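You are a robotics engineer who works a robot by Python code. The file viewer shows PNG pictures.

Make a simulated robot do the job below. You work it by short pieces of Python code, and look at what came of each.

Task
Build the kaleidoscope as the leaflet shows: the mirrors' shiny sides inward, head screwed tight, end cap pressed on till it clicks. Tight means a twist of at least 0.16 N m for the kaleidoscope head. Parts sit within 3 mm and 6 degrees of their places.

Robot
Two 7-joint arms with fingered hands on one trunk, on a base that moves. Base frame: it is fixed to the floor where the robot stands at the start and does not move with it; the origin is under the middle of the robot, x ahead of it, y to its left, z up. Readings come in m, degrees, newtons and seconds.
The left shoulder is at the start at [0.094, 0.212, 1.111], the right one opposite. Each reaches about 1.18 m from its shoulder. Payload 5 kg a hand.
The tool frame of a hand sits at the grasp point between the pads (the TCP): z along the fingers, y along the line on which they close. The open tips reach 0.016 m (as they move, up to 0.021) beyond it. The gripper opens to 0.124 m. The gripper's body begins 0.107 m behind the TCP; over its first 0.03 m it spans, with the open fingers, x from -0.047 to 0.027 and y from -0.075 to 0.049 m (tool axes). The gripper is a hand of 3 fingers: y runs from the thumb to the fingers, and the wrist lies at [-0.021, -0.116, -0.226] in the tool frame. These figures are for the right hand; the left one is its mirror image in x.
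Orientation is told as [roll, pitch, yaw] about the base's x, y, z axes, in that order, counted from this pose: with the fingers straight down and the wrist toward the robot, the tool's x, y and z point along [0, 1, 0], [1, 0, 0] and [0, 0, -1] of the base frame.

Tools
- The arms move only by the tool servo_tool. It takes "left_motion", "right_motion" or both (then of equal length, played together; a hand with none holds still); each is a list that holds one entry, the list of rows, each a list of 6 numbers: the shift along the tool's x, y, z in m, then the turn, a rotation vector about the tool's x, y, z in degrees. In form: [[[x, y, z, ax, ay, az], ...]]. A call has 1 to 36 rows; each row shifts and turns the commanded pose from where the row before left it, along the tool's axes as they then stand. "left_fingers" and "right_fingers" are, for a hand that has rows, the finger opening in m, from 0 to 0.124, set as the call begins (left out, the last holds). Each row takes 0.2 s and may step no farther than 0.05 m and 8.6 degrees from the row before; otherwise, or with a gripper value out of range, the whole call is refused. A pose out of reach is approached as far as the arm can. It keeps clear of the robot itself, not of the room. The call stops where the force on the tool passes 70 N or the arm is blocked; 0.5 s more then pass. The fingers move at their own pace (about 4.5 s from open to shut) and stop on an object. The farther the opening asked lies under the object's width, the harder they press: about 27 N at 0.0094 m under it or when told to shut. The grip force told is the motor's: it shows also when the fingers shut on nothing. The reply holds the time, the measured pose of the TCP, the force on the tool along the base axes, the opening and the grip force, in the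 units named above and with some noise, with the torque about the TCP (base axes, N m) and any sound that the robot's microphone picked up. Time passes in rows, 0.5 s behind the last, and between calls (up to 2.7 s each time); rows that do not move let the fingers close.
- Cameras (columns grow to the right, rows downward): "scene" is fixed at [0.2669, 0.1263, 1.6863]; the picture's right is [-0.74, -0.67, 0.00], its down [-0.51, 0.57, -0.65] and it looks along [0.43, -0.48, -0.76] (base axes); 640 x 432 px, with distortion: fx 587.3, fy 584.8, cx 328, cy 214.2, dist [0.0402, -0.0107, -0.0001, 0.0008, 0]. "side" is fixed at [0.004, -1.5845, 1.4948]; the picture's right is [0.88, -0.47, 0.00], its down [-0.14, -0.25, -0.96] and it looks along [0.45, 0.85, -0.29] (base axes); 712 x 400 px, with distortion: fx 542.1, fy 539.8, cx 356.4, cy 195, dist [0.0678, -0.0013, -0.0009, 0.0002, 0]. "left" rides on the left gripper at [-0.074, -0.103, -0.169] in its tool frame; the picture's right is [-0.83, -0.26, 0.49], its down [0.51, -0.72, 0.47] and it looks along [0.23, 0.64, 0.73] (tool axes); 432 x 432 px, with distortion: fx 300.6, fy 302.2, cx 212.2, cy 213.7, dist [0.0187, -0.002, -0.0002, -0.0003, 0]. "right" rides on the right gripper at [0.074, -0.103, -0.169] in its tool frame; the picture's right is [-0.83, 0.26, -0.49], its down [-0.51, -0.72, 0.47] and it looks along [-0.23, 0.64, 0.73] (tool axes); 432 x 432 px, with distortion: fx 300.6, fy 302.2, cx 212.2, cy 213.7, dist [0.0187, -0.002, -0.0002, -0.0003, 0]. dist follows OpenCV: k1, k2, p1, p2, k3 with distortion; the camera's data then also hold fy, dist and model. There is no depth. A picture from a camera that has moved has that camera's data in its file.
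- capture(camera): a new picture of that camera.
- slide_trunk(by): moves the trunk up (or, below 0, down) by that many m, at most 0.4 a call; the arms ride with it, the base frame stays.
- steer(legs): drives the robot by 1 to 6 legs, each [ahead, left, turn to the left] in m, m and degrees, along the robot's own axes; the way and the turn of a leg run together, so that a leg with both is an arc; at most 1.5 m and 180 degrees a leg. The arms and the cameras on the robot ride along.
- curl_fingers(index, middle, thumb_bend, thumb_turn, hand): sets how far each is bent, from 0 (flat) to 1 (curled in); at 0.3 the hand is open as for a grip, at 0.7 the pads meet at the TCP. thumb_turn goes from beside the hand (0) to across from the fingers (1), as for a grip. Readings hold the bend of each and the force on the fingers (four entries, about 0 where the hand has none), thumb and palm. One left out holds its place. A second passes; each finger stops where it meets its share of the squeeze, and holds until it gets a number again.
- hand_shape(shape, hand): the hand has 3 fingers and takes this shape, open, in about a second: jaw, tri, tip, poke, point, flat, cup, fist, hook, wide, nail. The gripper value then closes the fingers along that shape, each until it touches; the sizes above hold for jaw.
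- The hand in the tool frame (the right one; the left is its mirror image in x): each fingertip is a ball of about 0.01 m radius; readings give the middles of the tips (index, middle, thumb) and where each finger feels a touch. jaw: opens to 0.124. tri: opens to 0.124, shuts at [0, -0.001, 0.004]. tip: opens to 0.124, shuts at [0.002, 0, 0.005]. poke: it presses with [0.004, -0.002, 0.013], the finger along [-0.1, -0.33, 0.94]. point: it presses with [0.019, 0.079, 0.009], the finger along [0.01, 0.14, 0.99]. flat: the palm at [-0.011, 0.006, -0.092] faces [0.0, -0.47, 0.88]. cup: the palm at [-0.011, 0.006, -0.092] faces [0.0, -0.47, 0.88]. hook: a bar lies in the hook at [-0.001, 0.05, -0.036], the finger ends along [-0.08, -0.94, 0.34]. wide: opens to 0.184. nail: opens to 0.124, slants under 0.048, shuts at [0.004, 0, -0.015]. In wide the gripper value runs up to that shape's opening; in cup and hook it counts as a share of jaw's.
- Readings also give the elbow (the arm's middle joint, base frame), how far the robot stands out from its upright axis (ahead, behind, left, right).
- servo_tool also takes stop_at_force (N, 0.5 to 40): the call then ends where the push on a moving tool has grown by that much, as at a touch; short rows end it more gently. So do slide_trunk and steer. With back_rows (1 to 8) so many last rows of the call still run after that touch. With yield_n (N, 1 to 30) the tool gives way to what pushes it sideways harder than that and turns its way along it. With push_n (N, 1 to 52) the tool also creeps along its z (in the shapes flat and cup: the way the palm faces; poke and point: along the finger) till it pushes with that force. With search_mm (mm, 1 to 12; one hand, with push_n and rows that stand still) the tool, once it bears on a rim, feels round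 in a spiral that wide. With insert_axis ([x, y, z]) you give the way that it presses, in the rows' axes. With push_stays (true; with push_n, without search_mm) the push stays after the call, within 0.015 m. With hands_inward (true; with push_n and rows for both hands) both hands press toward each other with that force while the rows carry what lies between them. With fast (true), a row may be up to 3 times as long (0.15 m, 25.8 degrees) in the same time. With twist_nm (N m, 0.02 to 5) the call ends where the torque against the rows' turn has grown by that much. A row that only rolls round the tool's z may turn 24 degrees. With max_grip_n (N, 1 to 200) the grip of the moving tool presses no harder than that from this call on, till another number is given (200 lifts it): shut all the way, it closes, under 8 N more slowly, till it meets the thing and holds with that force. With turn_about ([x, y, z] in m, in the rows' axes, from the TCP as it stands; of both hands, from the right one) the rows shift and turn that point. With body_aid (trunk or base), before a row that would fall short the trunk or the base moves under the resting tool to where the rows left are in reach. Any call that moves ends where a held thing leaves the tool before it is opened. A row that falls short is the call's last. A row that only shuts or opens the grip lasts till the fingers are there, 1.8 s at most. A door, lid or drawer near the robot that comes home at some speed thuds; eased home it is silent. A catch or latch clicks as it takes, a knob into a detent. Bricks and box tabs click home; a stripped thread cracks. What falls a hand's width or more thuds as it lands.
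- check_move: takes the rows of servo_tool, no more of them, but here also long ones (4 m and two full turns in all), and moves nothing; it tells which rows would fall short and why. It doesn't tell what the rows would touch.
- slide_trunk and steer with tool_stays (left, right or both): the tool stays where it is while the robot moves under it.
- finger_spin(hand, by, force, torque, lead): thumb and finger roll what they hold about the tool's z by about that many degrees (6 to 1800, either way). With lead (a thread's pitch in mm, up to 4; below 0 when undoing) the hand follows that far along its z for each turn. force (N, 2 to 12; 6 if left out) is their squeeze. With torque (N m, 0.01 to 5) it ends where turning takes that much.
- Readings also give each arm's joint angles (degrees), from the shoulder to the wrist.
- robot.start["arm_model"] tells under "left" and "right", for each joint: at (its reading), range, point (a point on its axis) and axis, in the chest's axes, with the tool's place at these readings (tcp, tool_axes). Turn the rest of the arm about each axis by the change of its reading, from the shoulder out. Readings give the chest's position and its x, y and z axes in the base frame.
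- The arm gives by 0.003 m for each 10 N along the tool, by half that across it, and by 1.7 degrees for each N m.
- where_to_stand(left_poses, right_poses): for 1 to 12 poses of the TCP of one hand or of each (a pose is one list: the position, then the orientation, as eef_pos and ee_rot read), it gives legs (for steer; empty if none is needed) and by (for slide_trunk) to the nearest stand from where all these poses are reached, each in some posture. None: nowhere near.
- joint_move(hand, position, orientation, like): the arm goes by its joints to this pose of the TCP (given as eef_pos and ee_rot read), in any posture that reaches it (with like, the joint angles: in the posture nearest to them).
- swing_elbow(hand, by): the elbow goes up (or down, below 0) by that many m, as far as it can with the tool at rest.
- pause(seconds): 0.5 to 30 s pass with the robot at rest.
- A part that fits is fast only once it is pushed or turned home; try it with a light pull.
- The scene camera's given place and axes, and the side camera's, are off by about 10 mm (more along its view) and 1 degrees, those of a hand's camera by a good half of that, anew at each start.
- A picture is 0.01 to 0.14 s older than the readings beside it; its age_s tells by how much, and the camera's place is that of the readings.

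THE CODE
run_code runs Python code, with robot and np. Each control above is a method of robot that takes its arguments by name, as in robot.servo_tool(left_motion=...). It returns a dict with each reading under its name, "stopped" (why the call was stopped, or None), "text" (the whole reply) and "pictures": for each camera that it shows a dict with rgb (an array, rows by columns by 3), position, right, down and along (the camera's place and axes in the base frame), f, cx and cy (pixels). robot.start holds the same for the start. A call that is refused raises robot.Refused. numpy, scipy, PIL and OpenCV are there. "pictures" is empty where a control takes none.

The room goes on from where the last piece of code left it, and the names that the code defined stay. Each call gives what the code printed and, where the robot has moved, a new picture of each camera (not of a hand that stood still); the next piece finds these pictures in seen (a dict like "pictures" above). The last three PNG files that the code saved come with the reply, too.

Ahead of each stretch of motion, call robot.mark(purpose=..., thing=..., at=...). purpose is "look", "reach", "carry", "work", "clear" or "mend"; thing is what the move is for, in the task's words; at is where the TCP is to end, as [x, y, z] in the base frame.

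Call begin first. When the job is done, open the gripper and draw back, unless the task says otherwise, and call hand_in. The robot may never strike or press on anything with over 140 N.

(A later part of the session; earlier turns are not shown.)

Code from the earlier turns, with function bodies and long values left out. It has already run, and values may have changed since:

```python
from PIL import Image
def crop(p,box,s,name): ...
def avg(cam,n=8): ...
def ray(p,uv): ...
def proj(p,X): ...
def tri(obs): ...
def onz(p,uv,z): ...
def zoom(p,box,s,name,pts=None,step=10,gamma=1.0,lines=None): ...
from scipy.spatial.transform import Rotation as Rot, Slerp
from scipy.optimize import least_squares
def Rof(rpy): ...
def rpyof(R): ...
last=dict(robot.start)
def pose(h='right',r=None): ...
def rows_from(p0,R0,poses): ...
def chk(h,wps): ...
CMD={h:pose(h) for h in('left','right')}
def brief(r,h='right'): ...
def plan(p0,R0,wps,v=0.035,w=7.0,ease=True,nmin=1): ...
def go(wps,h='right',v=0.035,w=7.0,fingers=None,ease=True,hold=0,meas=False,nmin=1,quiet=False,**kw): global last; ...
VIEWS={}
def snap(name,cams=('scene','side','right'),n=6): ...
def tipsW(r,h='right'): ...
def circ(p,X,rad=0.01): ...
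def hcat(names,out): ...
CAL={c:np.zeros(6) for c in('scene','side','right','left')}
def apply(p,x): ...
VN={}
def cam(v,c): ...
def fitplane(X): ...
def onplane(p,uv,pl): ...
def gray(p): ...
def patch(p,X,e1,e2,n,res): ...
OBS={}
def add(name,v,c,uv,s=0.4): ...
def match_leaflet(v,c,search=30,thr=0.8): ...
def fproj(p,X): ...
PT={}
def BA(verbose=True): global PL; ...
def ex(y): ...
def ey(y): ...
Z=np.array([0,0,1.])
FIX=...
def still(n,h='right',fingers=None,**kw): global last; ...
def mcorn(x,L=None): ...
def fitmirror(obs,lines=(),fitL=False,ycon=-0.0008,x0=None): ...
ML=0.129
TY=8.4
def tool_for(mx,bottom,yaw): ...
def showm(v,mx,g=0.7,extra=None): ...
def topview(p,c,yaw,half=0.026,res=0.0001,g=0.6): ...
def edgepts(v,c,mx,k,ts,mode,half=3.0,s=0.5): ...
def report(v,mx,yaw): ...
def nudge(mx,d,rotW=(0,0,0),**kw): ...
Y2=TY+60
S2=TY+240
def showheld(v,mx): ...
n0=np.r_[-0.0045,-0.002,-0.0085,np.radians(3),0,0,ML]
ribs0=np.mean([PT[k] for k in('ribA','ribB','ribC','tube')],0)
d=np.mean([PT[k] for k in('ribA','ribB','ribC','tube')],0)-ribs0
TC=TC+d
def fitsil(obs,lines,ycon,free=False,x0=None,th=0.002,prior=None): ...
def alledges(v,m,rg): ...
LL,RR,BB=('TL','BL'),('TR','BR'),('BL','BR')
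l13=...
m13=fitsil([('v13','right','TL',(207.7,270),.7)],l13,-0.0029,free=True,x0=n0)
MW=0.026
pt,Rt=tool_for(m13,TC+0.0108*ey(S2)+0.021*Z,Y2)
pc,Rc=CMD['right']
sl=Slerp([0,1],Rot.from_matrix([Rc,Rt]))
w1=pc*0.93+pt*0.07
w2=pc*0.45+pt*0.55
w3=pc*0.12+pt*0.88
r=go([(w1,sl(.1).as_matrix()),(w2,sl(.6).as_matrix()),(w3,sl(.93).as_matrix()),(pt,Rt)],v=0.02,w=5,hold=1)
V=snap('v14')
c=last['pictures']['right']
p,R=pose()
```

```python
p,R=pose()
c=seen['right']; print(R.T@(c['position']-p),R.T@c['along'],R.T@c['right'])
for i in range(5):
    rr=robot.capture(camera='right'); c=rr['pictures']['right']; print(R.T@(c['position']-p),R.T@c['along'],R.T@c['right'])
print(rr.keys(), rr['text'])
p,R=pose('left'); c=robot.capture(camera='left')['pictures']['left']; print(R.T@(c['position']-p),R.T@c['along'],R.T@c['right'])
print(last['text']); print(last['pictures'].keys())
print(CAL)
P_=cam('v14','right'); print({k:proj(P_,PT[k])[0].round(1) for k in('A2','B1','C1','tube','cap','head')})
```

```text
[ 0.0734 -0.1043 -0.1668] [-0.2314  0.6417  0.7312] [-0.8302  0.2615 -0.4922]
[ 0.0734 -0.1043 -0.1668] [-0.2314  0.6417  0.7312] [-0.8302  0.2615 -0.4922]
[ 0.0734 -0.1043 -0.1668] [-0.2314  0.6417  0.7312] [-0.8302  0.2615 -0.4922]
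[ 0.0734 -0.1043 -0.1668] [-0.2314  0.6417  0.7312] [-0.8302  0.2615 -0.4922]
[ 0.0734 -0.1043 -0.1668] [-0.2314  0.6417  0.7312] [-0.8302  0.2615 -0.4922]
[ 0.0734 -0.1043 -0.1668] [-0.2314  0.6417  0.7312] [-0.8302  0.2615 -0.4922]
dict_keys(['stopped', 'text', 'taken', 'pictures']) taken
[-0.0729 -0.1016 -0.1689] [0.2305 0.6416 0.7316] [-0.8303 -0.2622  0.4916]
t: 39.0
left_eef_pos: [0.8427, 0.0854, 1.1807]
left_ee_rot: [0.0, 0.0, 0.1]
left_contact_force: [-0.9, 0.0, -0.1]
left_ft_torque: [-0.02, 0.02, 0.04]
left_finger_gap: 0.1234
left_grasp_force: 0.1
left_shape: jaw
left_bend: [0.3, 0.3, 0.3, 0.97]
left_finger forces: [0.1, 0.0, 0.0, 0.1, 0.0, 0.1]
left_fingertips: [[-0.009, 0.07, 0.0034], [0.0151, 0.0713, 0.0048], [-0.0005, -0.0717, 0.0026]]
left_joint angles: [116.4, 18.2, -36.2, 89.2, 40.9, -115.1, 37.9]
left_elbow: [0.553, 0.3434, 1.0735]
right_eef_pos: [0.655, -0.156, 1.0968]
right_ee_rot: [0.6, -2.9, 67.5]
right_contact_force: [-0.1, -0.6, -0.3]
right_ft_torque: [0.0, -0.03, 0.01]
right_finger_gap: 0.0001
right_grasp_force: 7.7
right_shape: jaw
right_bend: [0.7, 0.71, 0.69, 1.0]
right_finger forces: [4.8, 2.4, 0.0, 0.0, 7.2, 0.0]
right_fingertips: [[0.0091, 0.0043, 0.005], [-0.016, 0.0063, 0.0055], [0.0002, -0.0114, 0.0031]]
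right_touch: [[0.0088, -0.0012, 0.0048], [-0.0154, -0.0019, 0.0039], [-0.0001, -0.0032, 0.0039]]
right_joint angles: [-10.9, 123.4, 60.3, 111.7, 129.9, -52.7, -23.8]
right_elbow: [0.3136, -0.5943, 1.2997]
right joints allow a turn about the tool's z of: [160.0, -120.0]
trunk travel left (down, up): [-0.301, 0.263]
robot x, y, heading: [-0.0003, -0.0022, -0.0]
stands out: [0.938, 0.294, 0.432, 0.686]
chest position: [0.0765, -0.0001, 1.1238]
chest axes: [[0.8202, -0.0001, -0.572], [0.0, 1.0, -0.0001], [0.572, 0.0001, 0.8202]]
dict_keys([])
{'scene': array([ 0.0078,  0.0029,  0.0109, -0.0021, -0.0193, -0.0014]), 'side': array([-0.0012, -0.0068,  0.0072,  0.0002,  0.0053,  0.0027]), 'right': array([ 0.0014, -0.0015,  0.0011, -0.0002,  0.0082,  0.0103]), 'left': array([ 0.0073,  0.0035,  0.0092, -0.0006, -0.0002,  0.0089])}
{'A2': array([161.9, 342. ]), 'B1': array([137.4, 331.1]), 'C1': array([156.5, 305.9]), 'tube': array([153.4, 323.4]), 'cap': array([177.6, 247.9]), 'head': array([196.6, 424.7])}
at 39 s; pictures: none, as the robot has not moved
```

```python
_pose=pose
Mc=np.array([[-0.8302,0.2615,-0.4922],np.cross([-0.2314,0.6417,0.7312],[-0.8302,0.2615,-0.4922]),[-0.2314,0.6417,0.7312]]).T
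U,_,Vt=np.linalg.svd(Mc);Mc=U@Vt
CP=np.array([0.0725,-0.1035,-0.169])
def campose(v):
    c=apply(VIEWS[v]['right'],VN.get((v,'right'),np.zeros(6))); R=np.stack([c['right'],c['down'],c['along']],1)@Mc.T
    return c['position']-R@CP,R
def pose(h='right',r=None):
    if r is not None and h=='right':
        for v in VIEWS:
            if VIEWS[v]['r'] is r and 'right' in VIEWS[v]: return campose(v)
    return _pose(h,r)
print(match_leaflet('v14','right',search=10))
for n,uv in dict(A2=(160.5,339.9),B1=(135.8,329.6),C1=(155.4,303.8),B2=(135.8,323),tube=(152.2,323.5)).items(): add(n,'v14','right',uv,.6 if n!='tube' else 2)
FIX[:]=[(a,b,c,d,max(e,1.5)) for a,b,c,d,e in FIX]
BA()
zoom(V['right'],(150,225,200,275),10,'c1.png',step=5);zoom(V['right'],(80,310,150,390),10,'c2.png',step=5);hcat(['c1.png','c2.png'],'a.png')
Image.fromarray(np.hstack([topview(cam(*k),PT['tube'],TY,res=0.000125) for k in[('v0','scene'),('v1','right'),('v5','right'),('v14','right')]])).save('b.png')
for v in VIEWS:
    print(v,(campose(v)[0]-_pose('right',VIEWS[v]['r'])[0])*1000,(VN.get((v,'right'),np.zeros(6))*np.r_[[1000]*3,[57.3]*3]).round(2))
```

```text
5
('v0', 'left') 9 rms 0.06 []
('v0', 'right') 24 rms 0.21 []
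('v0', 'scene') 57 rms 0.12 []
('v0', 'side') 41 rms 0.15 []
('v1', 'right') 34 rms 0.2 [('L36', [-0.0, 1.1])]
('v13', 'right') 17 rms 0.06 []
('v14', 'right') 10 rms 0.37 [('tube', [-0.2, -1.5])]
('v2', 'right') 17 rms 0.13 []
('v4', 'right') 20 rms 0.16 [('L34', [0.9, -0.1])]
('v5', 'right') 21 rms 0.22 []
('v8', 'right') 12 rms 0.37 [('L13', [-0.3, 1.7])]
fix v1 scene [0.1 0.8]; fix v1 scene [-0.2  0.9]; fix v1 scene [-0.5 -0.8]; fix v1 right [-0.7  0.5]; fix v1 right [-1.7  0.2]; fix v1 right [ 1.5 -1. ]; fix v1 side [0.  1.2]; fix v1 side [0.1 0.6]; fix v1 side [0.7 0.8]; fix v2 right [0.5 0.5]; fix v2 right [ 0.1 -1.7]; fix v2 scene [0.1 0.3]; fix v2 scene [-0.5 -0.1]; 
scene [7.3953 3.0702 9.0875] [-0.0889 -1.0361 -0.2117]
side [ -0.0632 -10.0229   7.8326] [-0.0571  0.2112  0.1145]
right [ 1.112  -2.2063 -1.2651] [-0.1004  0.506   0.4464]
left [6.5155 4.3834 7.7731] [-0.1103  0.0369  0.4088]
head [ 0.7446 -0.242   0.8768] sd mm [0.8 0.6 1.5]
m2L [ 0.7662 -0.3594  0.9614] sd mm [0.9 0.8 1.1]
m2R [ 0.7698 -0.3855  0.9615] sd mm [0.9 0.8 1.1]
m1L [ 0.7566 -0.2948  0.9614] sd mm [0.7 0.6 1.1]
m1R [ 0.7606 -0.3212  0.9615] sd mm [0.9 0.8 1.1]
m3L [ 0.7757 -0.423   0.9614] sd mm [0.8 0.8 1.1]
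m3R [ 0.7792 -0.4505  0.9615] sd mm [0.8 0.8 1. ]
cell [ 0.6075 -0.2673  0.8502] sd mm [0.8 0.8 1.5]
A1 [ 0.6773 -0.1621  0.9572] sd mm [1.  0.6 1.6]
A2 [ 0.6705 -0.1675  0.9566] sd mm [0.7 0.5 1.4]
B1 [ 0.6443 -0.1578  0.9583] sd mm [0.7 0.5 1.4]
C1 [ 0.6647 -0.1319  0.958 ] sd mm [0.7 0.5 1.4]
C2 [ 0.6732 -0.1352  0.9574] sd mm [0.8 0.6 1.4]
hexb [ 0.6302 -0.1761  0.8443] sd mm [1.1 0.8 2.5]
tube [ 0.6613 -0.1502  0.9573] sd mm [0.8 0.6 1.5]
B2 [ 0.6448 -0.1508  0.9546] sd mm [0.8 0.6 1.6]
ribA [ 0.6703 -0.161   0.9542] sd mm [0.7 0.5 1.3]
ribC [ 0.6673 -0.1378  0.9536] sd mm [0.7 0.5 1.3]
ribB [ 0.649  -0.1524  0.954 ] sd mm [0.7 0.5 1.3]
cap [ 0.7434 -0.0008  0.8539] sd mm [1.9 0.8 3.3]
v0 [-0.6121 -0.1181 -0.905 ] [ 0.03 -0.05 -0.1   0.05  0.    0.03]
v1 [-0.5197  0.808   0.9672] [ 0.23 -0.19  0.34  0.    0.07  0.01]
v2 [-0.1807  0.237   0.1634] [-0.05  0.2   0.14 -0.05 -0.04 -0.03]
v3 [0.0645 0.3904 0.5288] [0. 0. 0. 0. 0. 0.]
v4 [ 0.2968 -0.1345  0.6417] [ 0.2  -0.18 -0.12  0.06  0.03  0.03]
v5 [ 0.7838 -0.215  -0.8694] [-0.37 -0.17 -0.11  0.04 -0.08  0.05]
v6 [-0.8736 -0.12    0.7468] [0. 0. 0. 0. 0. 0.]
v7 [-0.1771  0.0446  0.5601] [0. 0. 0. 0. 0. 0.]
v8 [ 0.3057 -0.3796 -0.5859] [ 0.1   0.32  0.02 -0.08  0.03 -0.  ]
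v9 [ 0.5976  0.1471 -0.3787] [0. 0. 0. 0. 0. 0.]
v10 [ 1.3446 -0.4413 -0.3048] [0. 0. 0. 0. 0. 0.]
v11 [-0.7971 -0.027   0.192 ] [0. 0. 0. 0. 0. 0.]
v12 [-0.4745 -0.1103  0.4701] [0. 0. 0. 0. 0. 0.]
v13 [ 0.4766 -1.3251  1.1281] [-0.35  0.09 -0.03 -0.02 -0.08 -0.02]
v14 [-0.7065 -0.3608 -1.8093] [ 0.22 -0.03 -0.14 -0.01  0.08 -0.05]
at 39 s; pictures: a.png, b.png
```

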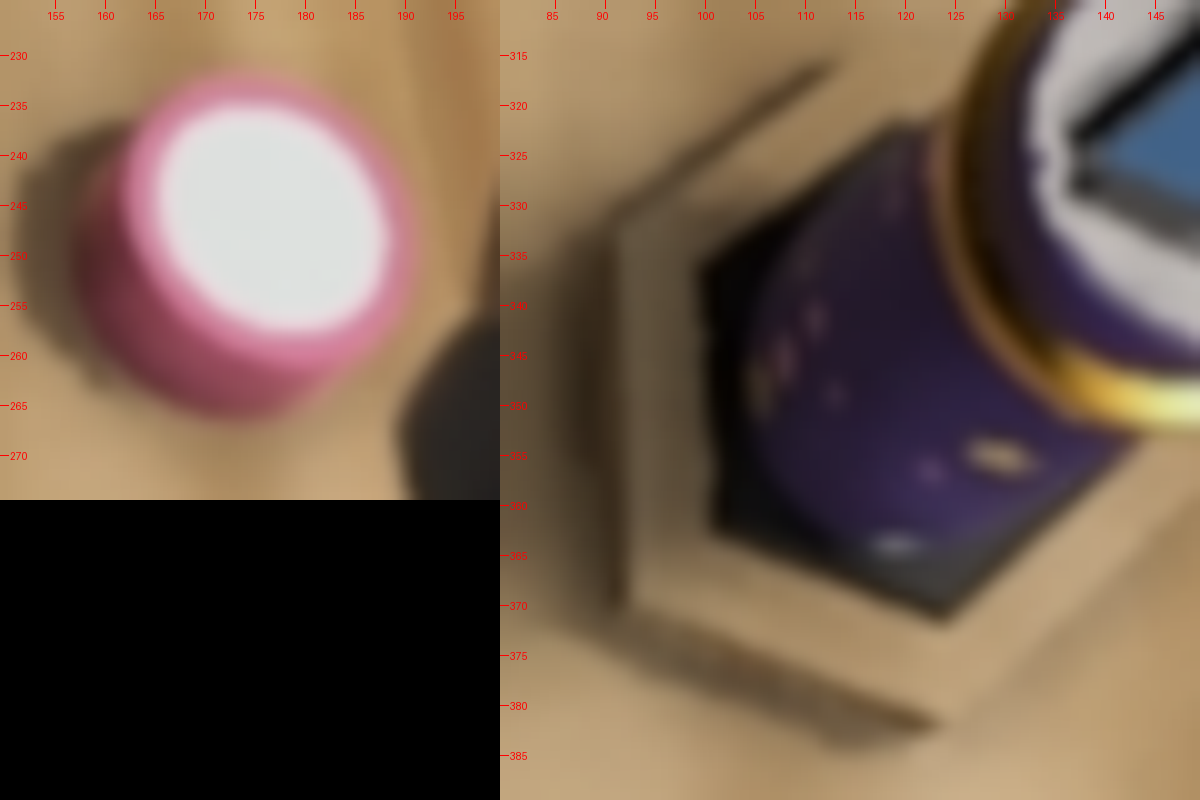

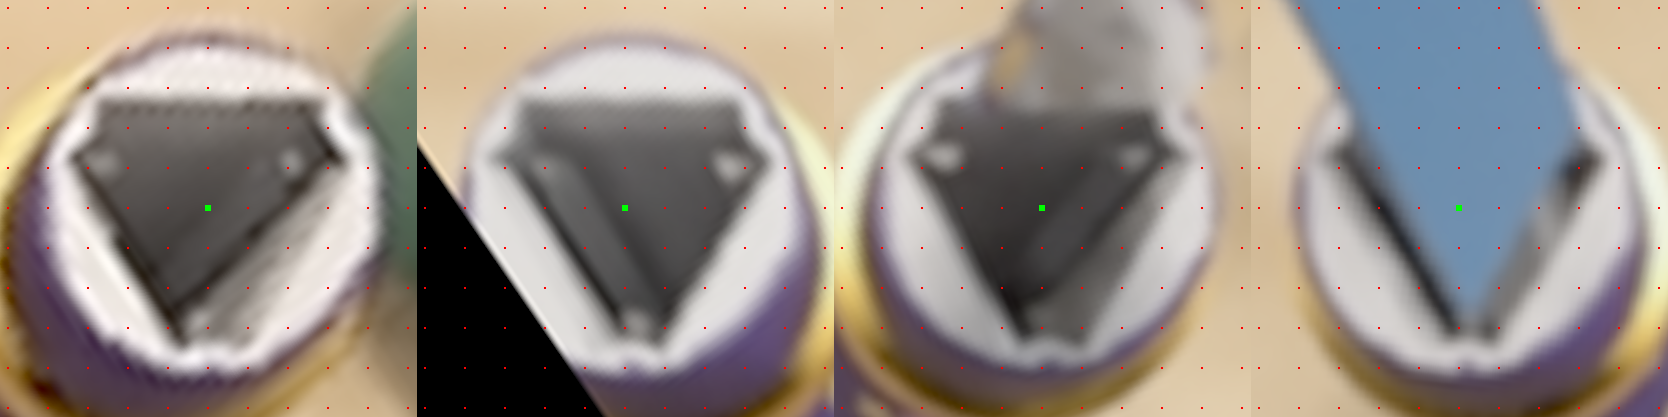

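```python
add('cap','v14','right',(176.5,246.2),.5); OBS['tube'].pop(('v14','right')); OBS['B2'][('v0','scene')]=(np.array([266.5,299.2]),1.2)
BA(False)
def tubec():
    return PT['tube']*[1,1,0]+0.0006*ey(TY)-0.0007*ex(TY)+Z*np.mean([PT[k][2] for k in('A1','A2','B1','C1','C2','tube')])
TC=tubec(); print(TC,np.mean([PT[k] for k in('ribA','ribB','ribC')],0),np.mean([PT[k] for k in('A1','A2','B1','B2','C1','C2')],0),PT['cap'])
m13=fitsil([('v13','right','TL',(207.7,270),.7)],l13,-0.0029,x0=n0)
l14=alledges('v14',m13,[('right',LL,.2,.55),('right',RR,.5,.8),('scene',LL,.25,.6),('scene',RR,.6,.95),('side',LL,.3,.9),('side',RR,.3,.9),('side',BB,.2,.5)])
m14=fitsil([('v14','scene','BL',(269.3,289),.5),('v14','right','BR',(163.3,335.3),.8),('v14','right','BL',(139.3,324.3),.8)],l14,-0.0029,x0=m13,prior=m13)
report('v14',m13,S2);report('v14',m14,S2); showm('v14',m14,g=.8)
```

```text
[ 0.6619 -0.1507  0.9575] [ 0.6622 -0.1504  0.9539] [ 0.6625 -0.1509  0.957 ] [ 0.7428 -0.0006  0.8553]
top [-0.0029 -0.0035 -0.0105] rot deg [ 3.2159 -0.3881 -0.7665] +- [0.2499 0.3064 0.984 ] L,W [0.1289 0.0256] bottom [-0.0038 -0.0108  0.1181]
[ 0.9  0.2 -0.7 -0.2 -0.3 -0.4 -0.1  0.2  0.2  0.1  0.1 -0.  -0.3 -0.1 -0.2 -0.3 -0.1  0.2  0.   0.7  0.6  0.4 -0.4 -0.5 -0.1 -0.4 -0.3  0.4  0.7
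  5.5  0.6  0.5 -0.   0.  -0.2  0.6  0.1 -0.3 -0.4 -0.4 -0.2 -0.9 -0.1 -0.3 -0.6 -0.5 -0.5 -1.9 -0.3 -0.7]
v14 right ('TL', 'BL') [0.3 0.5 0.6 0.5 0.5]
v14 right ('TR', 'BR') [-1.  -0.9 -0.9 -0.9 -0.9]
v14 scene ('TL', 'BL') [0.9 0.6 0.5 0.4 0.4]
v14 scene ('TR', 'BR') [0.7 0.8 0.9 0.5 0.3]
v14 side ('TL', 'BL') [ 0.2  0.1  0.1  0.3 -0. ]
v14 side ('TR', 'BR') [-0.1 -0.5 -0.  -0.   0.1]
v14 side ('BL', 'BR') [-0.2 -0.2 -0.2 -0.2 -0.1]
top [-0.0046 -0.0016 -0.0106] rot deg [4.2204 0.5454 0.7092] +- [0.3559 0.3567 0.8721] L,W [0.1289 0.0259] bottom [-0.0033 -0.0111  0.118 ]
[-0.6 -0.2  1.1 -0.6  1.4 -1.3 -0.3  0.   0.1 -0.3 -0.5  0.  -0.1  0.   0.1  0.3 -0.6 -0.3 -0.5 -0.7 -1.1 -0.5  0.2  0.8  0.3  0.2  1.3  0.8  0.5
  0.7 -0.3 -0.6  0.7 -0.3 -0.  -0.  -0.5 -0.5 -0.6 -0.6 -0.4  0.7 -0.1 -0.1 -1.7  1.9 -0.1  0.7  0.5  0.7]
TL rad 12.2 lat -15.0 z 147.9 | TR rad 12.2 lat 11.0 z 147.8 | BL rad 12.8 lat -15.3 z 18.9 | BR rad 12.9 lat 10.7 z 18.8 | 
TL rad 10.0 lat -13.3 z 148.2 | TR rad 10.7 lat 12.6 z 147.7 | BL rad 12.9 lat -15.8 z 19.3 | BR rad 13.6 lat 10.2 z 18.8 |
at 39 s; pictures: a.png, b.png
```

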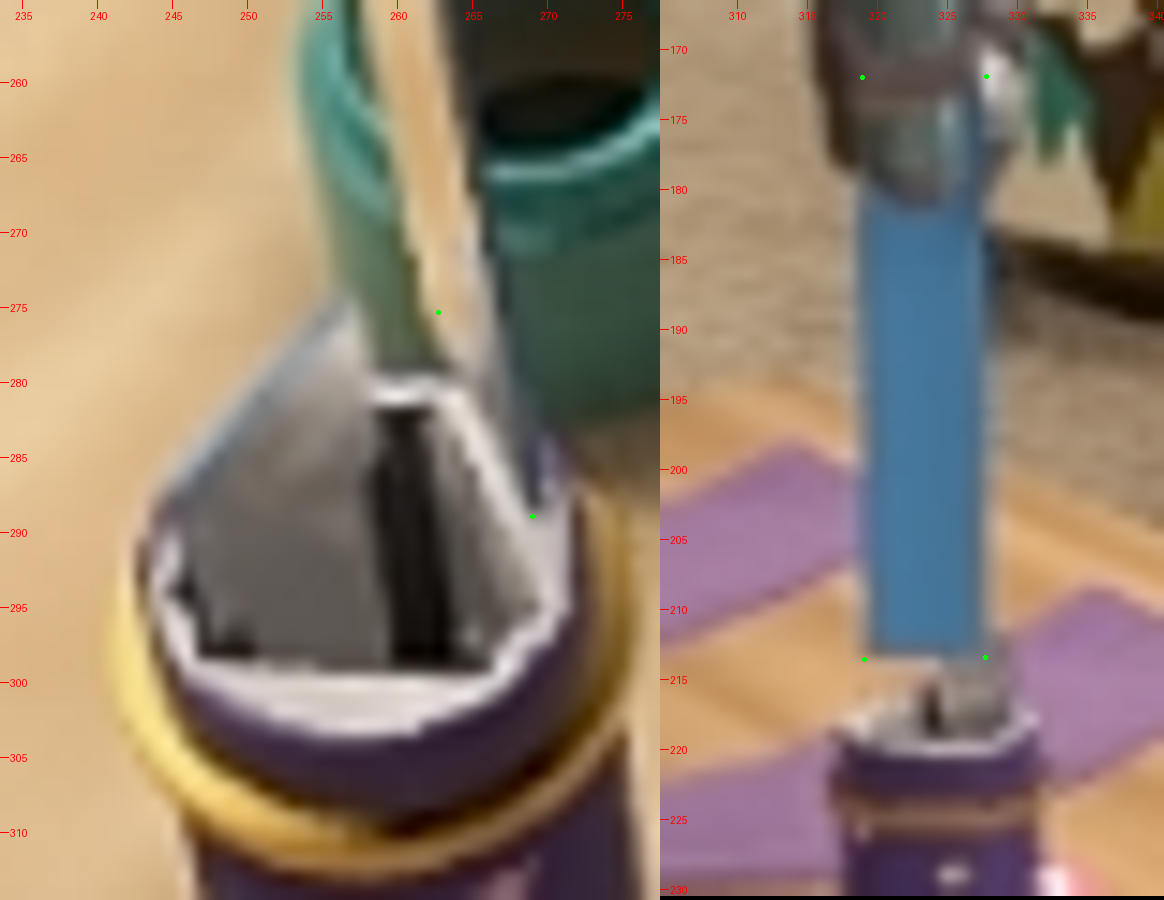

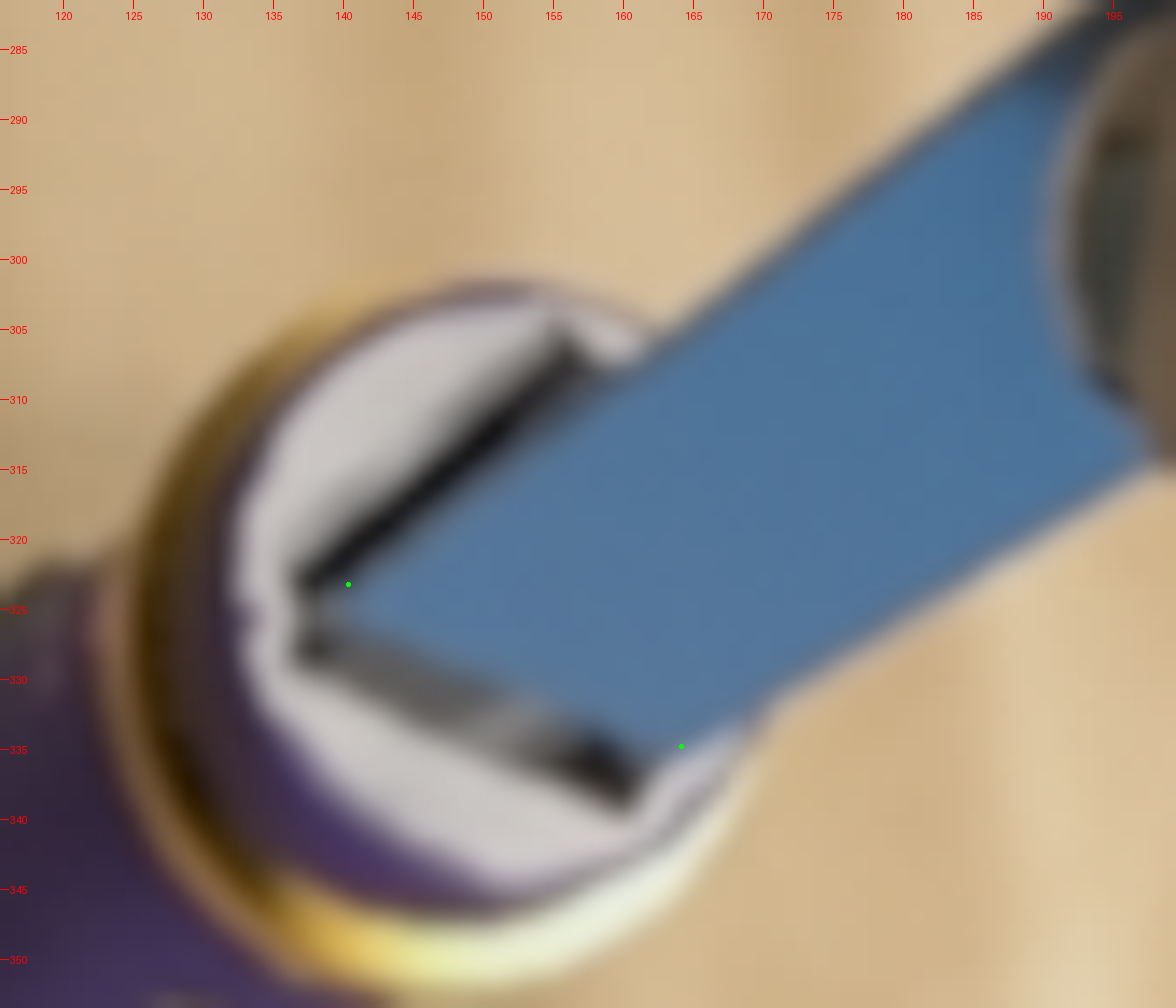

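```python
m2=(m13+m14)/2
def aim(v,m,rad,lat,z,S,Y):
    pt,Rt=tool_for(m,TC+rad*ey(S)+lat*ex(S)+z*Z,Y); p,R=campose(v); pc,Rc=CMD['right']
    print('cmd-cam',(pc-p)*1000,Rot.from_matrix(Rc@R.T).as_rotvec(degrees=True))
    return pc+(pt-p),Rt@R.T@Rc
a=aim('v14',m2,0.0107,0,0.004,S2,Y2)
r=go([a],v=0.005,stop_at_force=2.5,hold=1)
V=snap('v15'); report('v15',m2,S2); showm('v15',m2,g=0.8)
l15=alledges('v15',m2,[('right',LL,.2,.5),('right',RR,.5,.75),('scene',LL,.25,.5),('scene',RR,.6,.9),('side',LL,.3,.9),('side',RR,.3,.8)])
m15=fitsil([],l15,-0.0029,x0=m2,prior=m2);report('v15',m15,S2)
```

```text
cmd-cam [ 1.6311 -0.1914  1.549 ] [ 0.0499 -0.1766  0.1845]
t 40.4 stopped None | pos [0.6565, -0.1569, 1.0814] rot [-0.3, -4.0, 68.4] F [0.6, 0.2, 0.8] T [0.01, 0.0, 0.05] gap 0.0001 grip 7.4
   right_touch : [[0.0092, -0.0019, 0.0052], [-0.016, -0.002, 0.0037], [0.0002, -0.0045, 0.0042]]
   right joints allow a turn about the tool's z of : [160.0, -130.0]
TL rad 12.3 lat -12.5 z 134.1 | TR rad 12.3 lat 13.5 z 134.2 | BL rad 11.8 lat -11.8 z 5.1 | BR rad 11.9 lat 14.2 z 5.2 | 
v15 right ('TL', 'BL') [0.2 0.4 0.4 0.4 0.5]
v15 right ('TR', 'BR') [-1.1 -1.  -1.  -1.1 -1.1]
v15 scene ('TL', 'BL') [0.9 0.9 0.8 0.8 1. ]
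v15 scene ('TR', 'BR') [1.7 1.4 1.7 1.4 1.6]
v15 side ('TL', 'BL') [ 0.2  0.3  0.1 -0.2 -0.1]
v15 side ('TR', 'BR') [-0.1  0.1  0.2  0.1  0.2]
top [-0.0047 -0.002  -0.0105] rot deg [ 3.1439 -0.0293  2.8056] +- [0.4658 0.4346 1.1071] L,W [0.129  0.0258] bottom [-0.0046 -0.0091  0.1183]
[-0.4 -0.1 -0.2 -0.3 -0.2 -0.1 -0.1  0.1  0.5  0.7 -0.7 -0.6 -0.2 -0.  -0.4  0.8 -0.1  0.5 -0.3  0.   1.4  1.6  1.1  0.3  0.6 -0.4 -0.9 -1.2 -0.9
 -1.2  0.7  0.  -0.4 -0.9  0.6  0.1 -0.4 -0.1  1.4]
TL rad 11.0 lat -11.5 z 134.1 | TR rad 12.4 lat 14.5 z 134.2 | BL rad 9.3 lat -10.8 z 5.1 | BR rad 10.6 lat 15.2 z 5.2 |
at 40 s; pictures: scene, right, side, a.png, b.png
```

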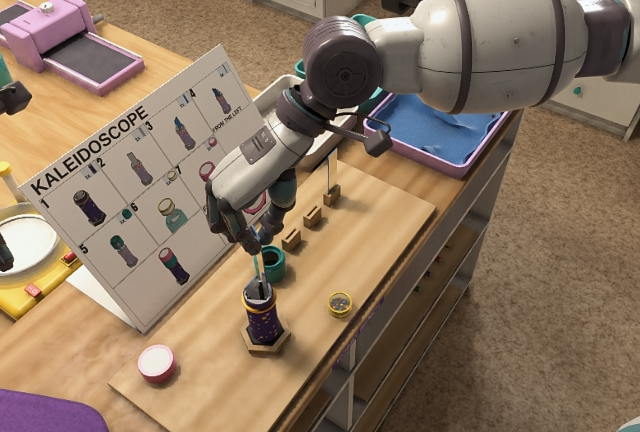

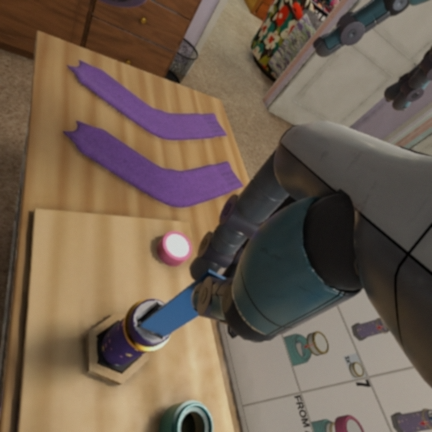

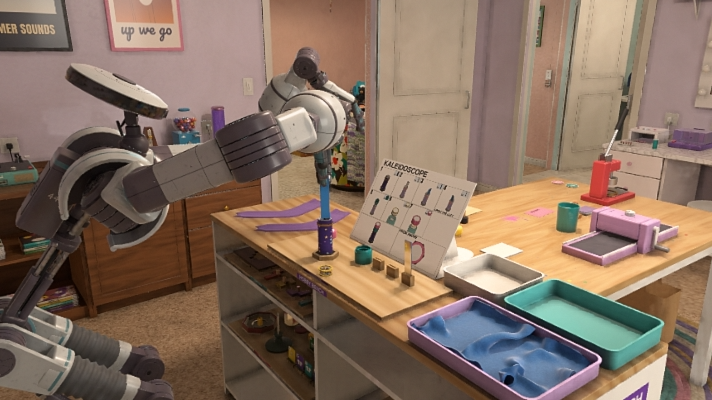

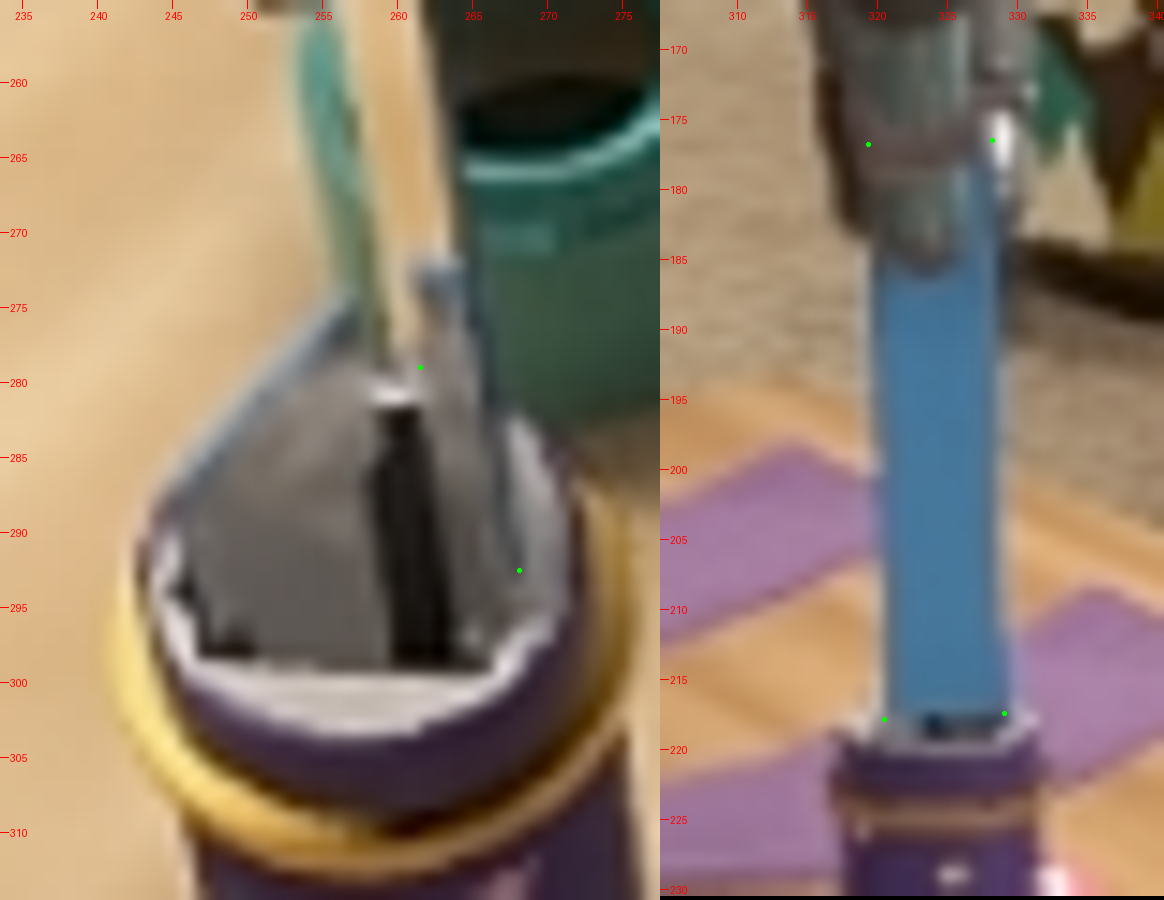

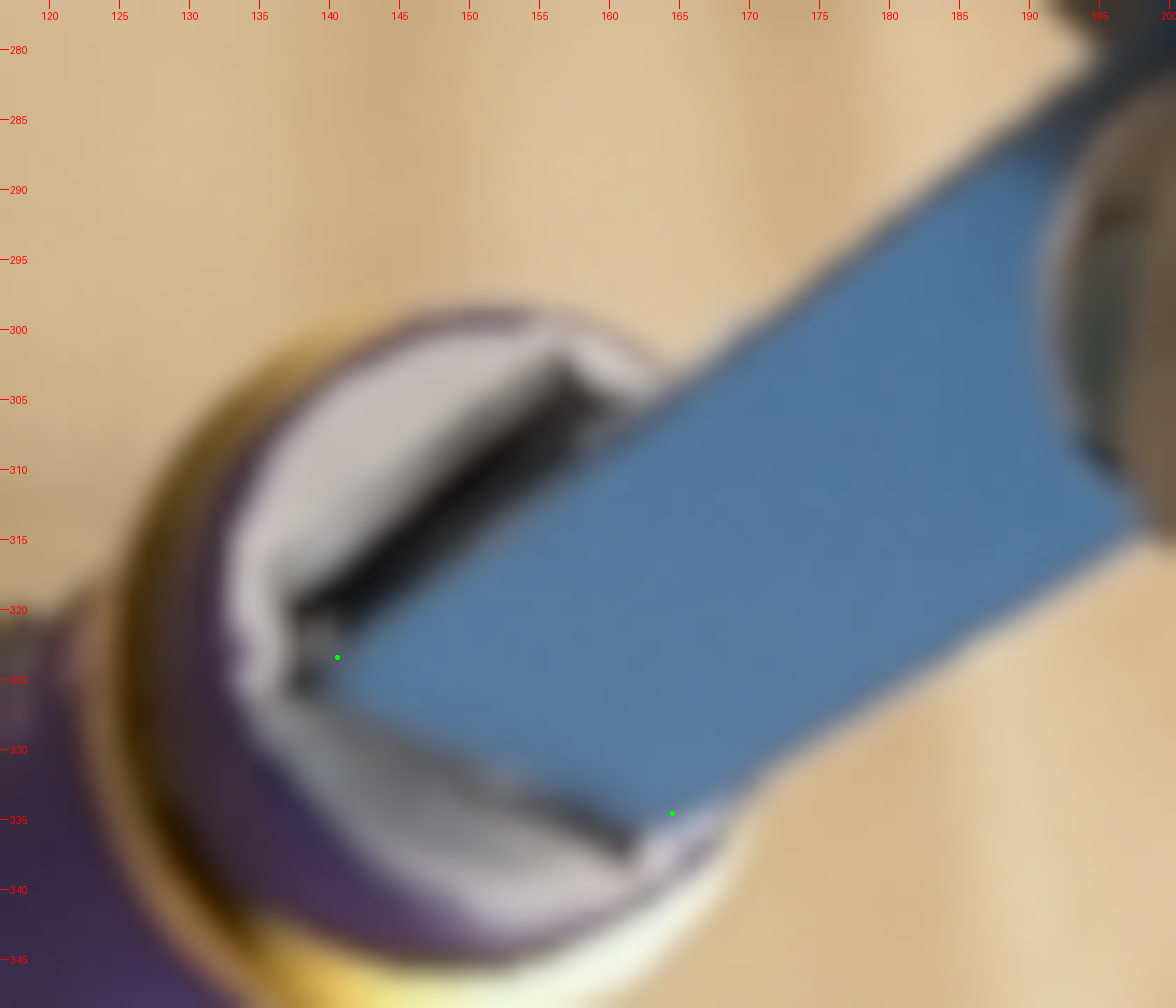

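```python
P_=cam('v15','right'); print({k:proj(P_,PT[k])[0].round(1) for k in('A2','B1','C1')})
a=nudge(m2,-0.0012*ex(S2)-0.0003*ey(S2)-0.002*Z); b=(a[0]-0.007*Z,a[1])
r=go([a,b],v=0.0025,stop_at_force=2.5,hold=2)
print(r['right_fingertips'],r['right_finger forces'])
V=snap('v16'); report('v16',m2,S2); showm('v16',m2,g=0.8)
l16=alledges('v16',m2,[('right',LL,.2,.5),('right',RR,.5,.7),('scene',LL,.25,.5),('scene',RR,.6,.85),('side',LL,.3,.85),('side',RR,.3,.75)])
m16=fitsil([],l16,-0.0029,x0=m2,prior=m2);report('v16',m16,S2)
```

```text
{'A2': array([161.8, 336.8]), 'B1': array([136.7, 325.1]), 'C1': array([156.7, 299.8])}
t 42.2 stopped None | pos [0.6566, -0.1548, 1.0726] rot [-0.4, -4.0, 68.3] F [-0.4, 0.0, -0.4] T [0.01, 0.04, -0.01] gap 0.0001 grip 8.1
   left_mean force : [0.1, 0.18, 0.13]
   right_mean force : [-0.17, 0.05, 0.08]
   right_touch : [[0.009, -0.0018, 0.0049], [-0.0153, -0.0026, 0.0042], [0.0, -0.0042, 0.0038]]
   right joints allow a turn about the tool's z of : [160.0, -130.0]
[[0.0091, 0.0043, 0.005], [-0.016, 0.0063, 0.0055], [0.0002, -0.0114, 0.0031]] [4.7, 2.5, 0.0, 0.0, 7.2, 0.0]
TL rad 10.7 lat -14.4 z 125.6 | TR rad 10.7 lat 11.6 z 125.7 | BL rad 10.3 lat -13.8 z -3.4 | BR rad 10.3 lat 12.2 z -3.3 | 
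v16 right ('TL', 'BL') [0.1 0.4 0.5 0.4 0.4]
v16 right ('TR', 'BR') [-1.1 -1.  -1.1 -1.  -1.1]
v16 scene ('TL', 'BL') [0.7 0.8 0.9 0.9 1. ]
v16 scene ('TR', 'BR') [ 1.6  1.4  1.3  1.4 -0. ]
v16 side ('TL', 'BL') [-0.3 -0.2 -0.1 -0.1 -0.1]
v16 side ('TR', 'BR') [ 0.3 -0.4 -0.3 -0.4 -0.2]
top [-0.0048 -0.0019 -0.0105] rot deg [3.3299 0.0898 2.8127] +- [0.5372 0.4762 1.1307] L,W [0.129  0.0258] bottom [-0.0044 -0.0093  0.1182]
[-0.6  0.1  0.2 -0.2 -0.3 -0.2 -0.3  0.1  0.   0.4 -0.1 -0.3 -0.4 -0.4 -0.5  0.8  0.2 -0.1  0.1 -3.5  0.1  0.4  0.6  0.6  0.5 -1.5  0.3  0.1  0.3
 -0.1  0.9  0.  -0.4 -1.1  0.7  0.1 -0.3  0.   1.4]
TL rad 9.4 lat -13.3 z 125.6 | TR rad 10.7 lat 12.6 z 125.7 | BL rad 8.0 lat -12.9 z -3.3 | BR rad 9.3 lat 13.1 z -3.3 |
at 42 s; pictures: scene, right, side, a.png, b.png
```

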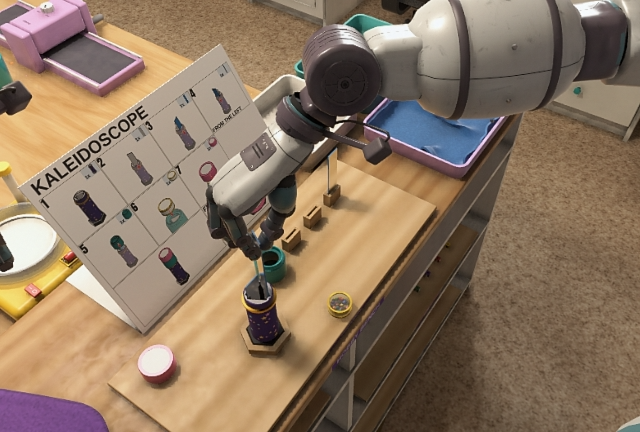

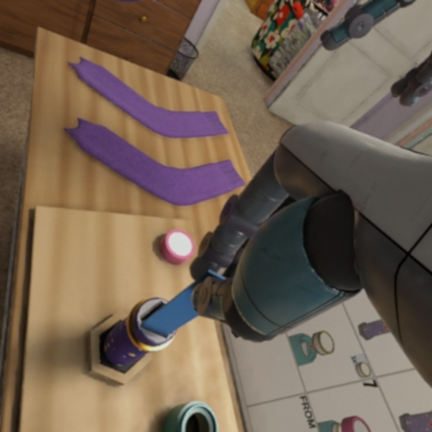

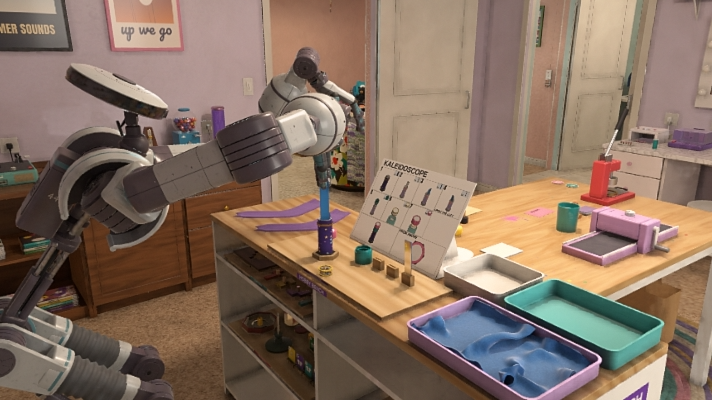

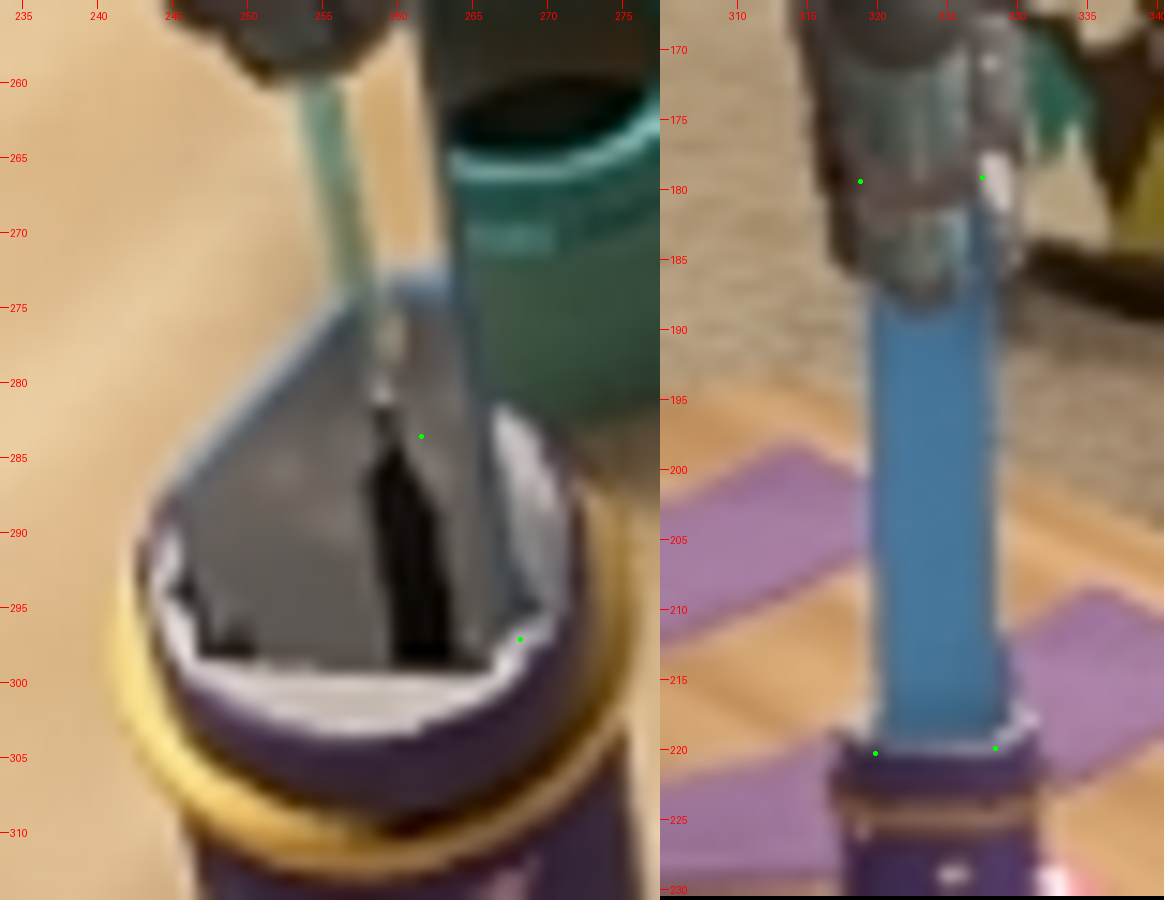

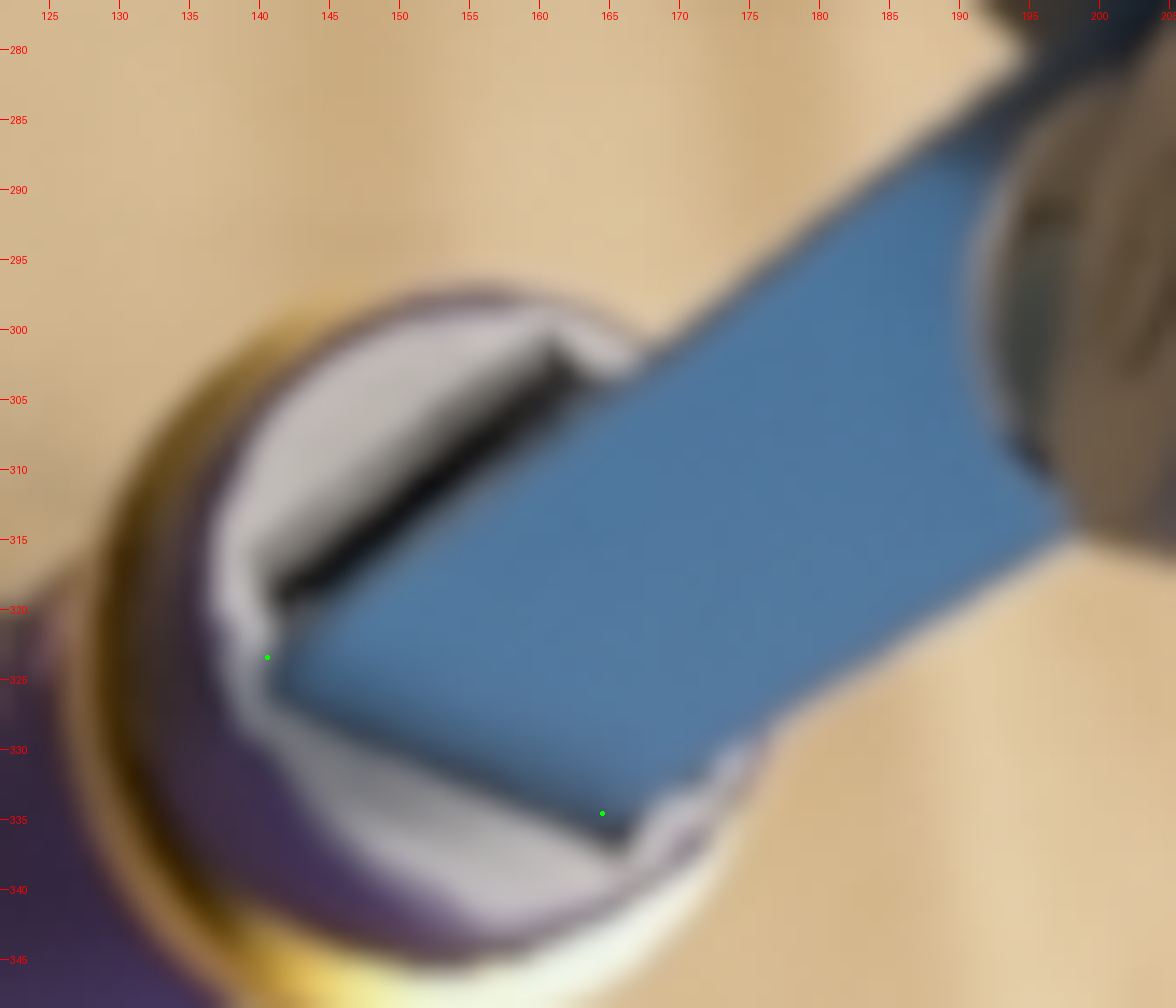

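```python
a=nudge(m2,0.0011*ey(S2)+0.0002*ex(S2)-0.0003*Z,(0,0,0.8)); b=(a[0]-0.022*Z,a[1])
p0,R0_=CMD['right']
poses=[a]+[(a[0]-z*Z,a[1]) for z in(0.001,0.003,0.006,0.010,0.014,0.018,0.022,0.022,0.022)]
r=robot.servo_tool(right_motion=[rows_from(p0,R0_,poses)],stop_at_force=2.5); last=r; brief(r); CMD['right']=poses[-1] if r['stopped'] is None else pose()
print(r['right_fingertips'],r['right_finger forces'])
V=snap('v17'); report('v17',m2,S2); showm('v17',m2,g=0.7)
```

```text
t 44.4 stopped None | pos [0.6568, -0.1563, 1.0485] rot [-0.4, -4.0, 69.2] F [0.2, -0.1, -0.6] T [0.0, -0.02, 0.0] gap 0.0001 grip 8.6
   left_mean force : [-0.05, -0.12, -0.16]
   right_mean force : [0.32, -0.11, 0.49]
   right_touch : [[0.009, -0.0018, 0.0055], [-0.0155, -0.0017, 0.0033], [0.0002, -0.004, 0.004]]
   right joints allow a turn about the tool's z of : [170.0, -140.0]
[[0.0091, 0.0043, 0.005], [-0.016, 0.0063, 0.0055], [0.0002, -0.0114, 0.0031]] [5.1, 2.4, 0.0, 0.1, 7.2, 0.0]
TL rad 9.5 lat -13.8 z 100.8 | TR rad 9.1 lat 12.2 z 101.0 | BL rad 9.0 lat -13.2 z -28.2 | BR rad 8.7 lat 12.8 z -28.0 |
at 44 s; pictures: scene, right, side, a.png, b.png
```

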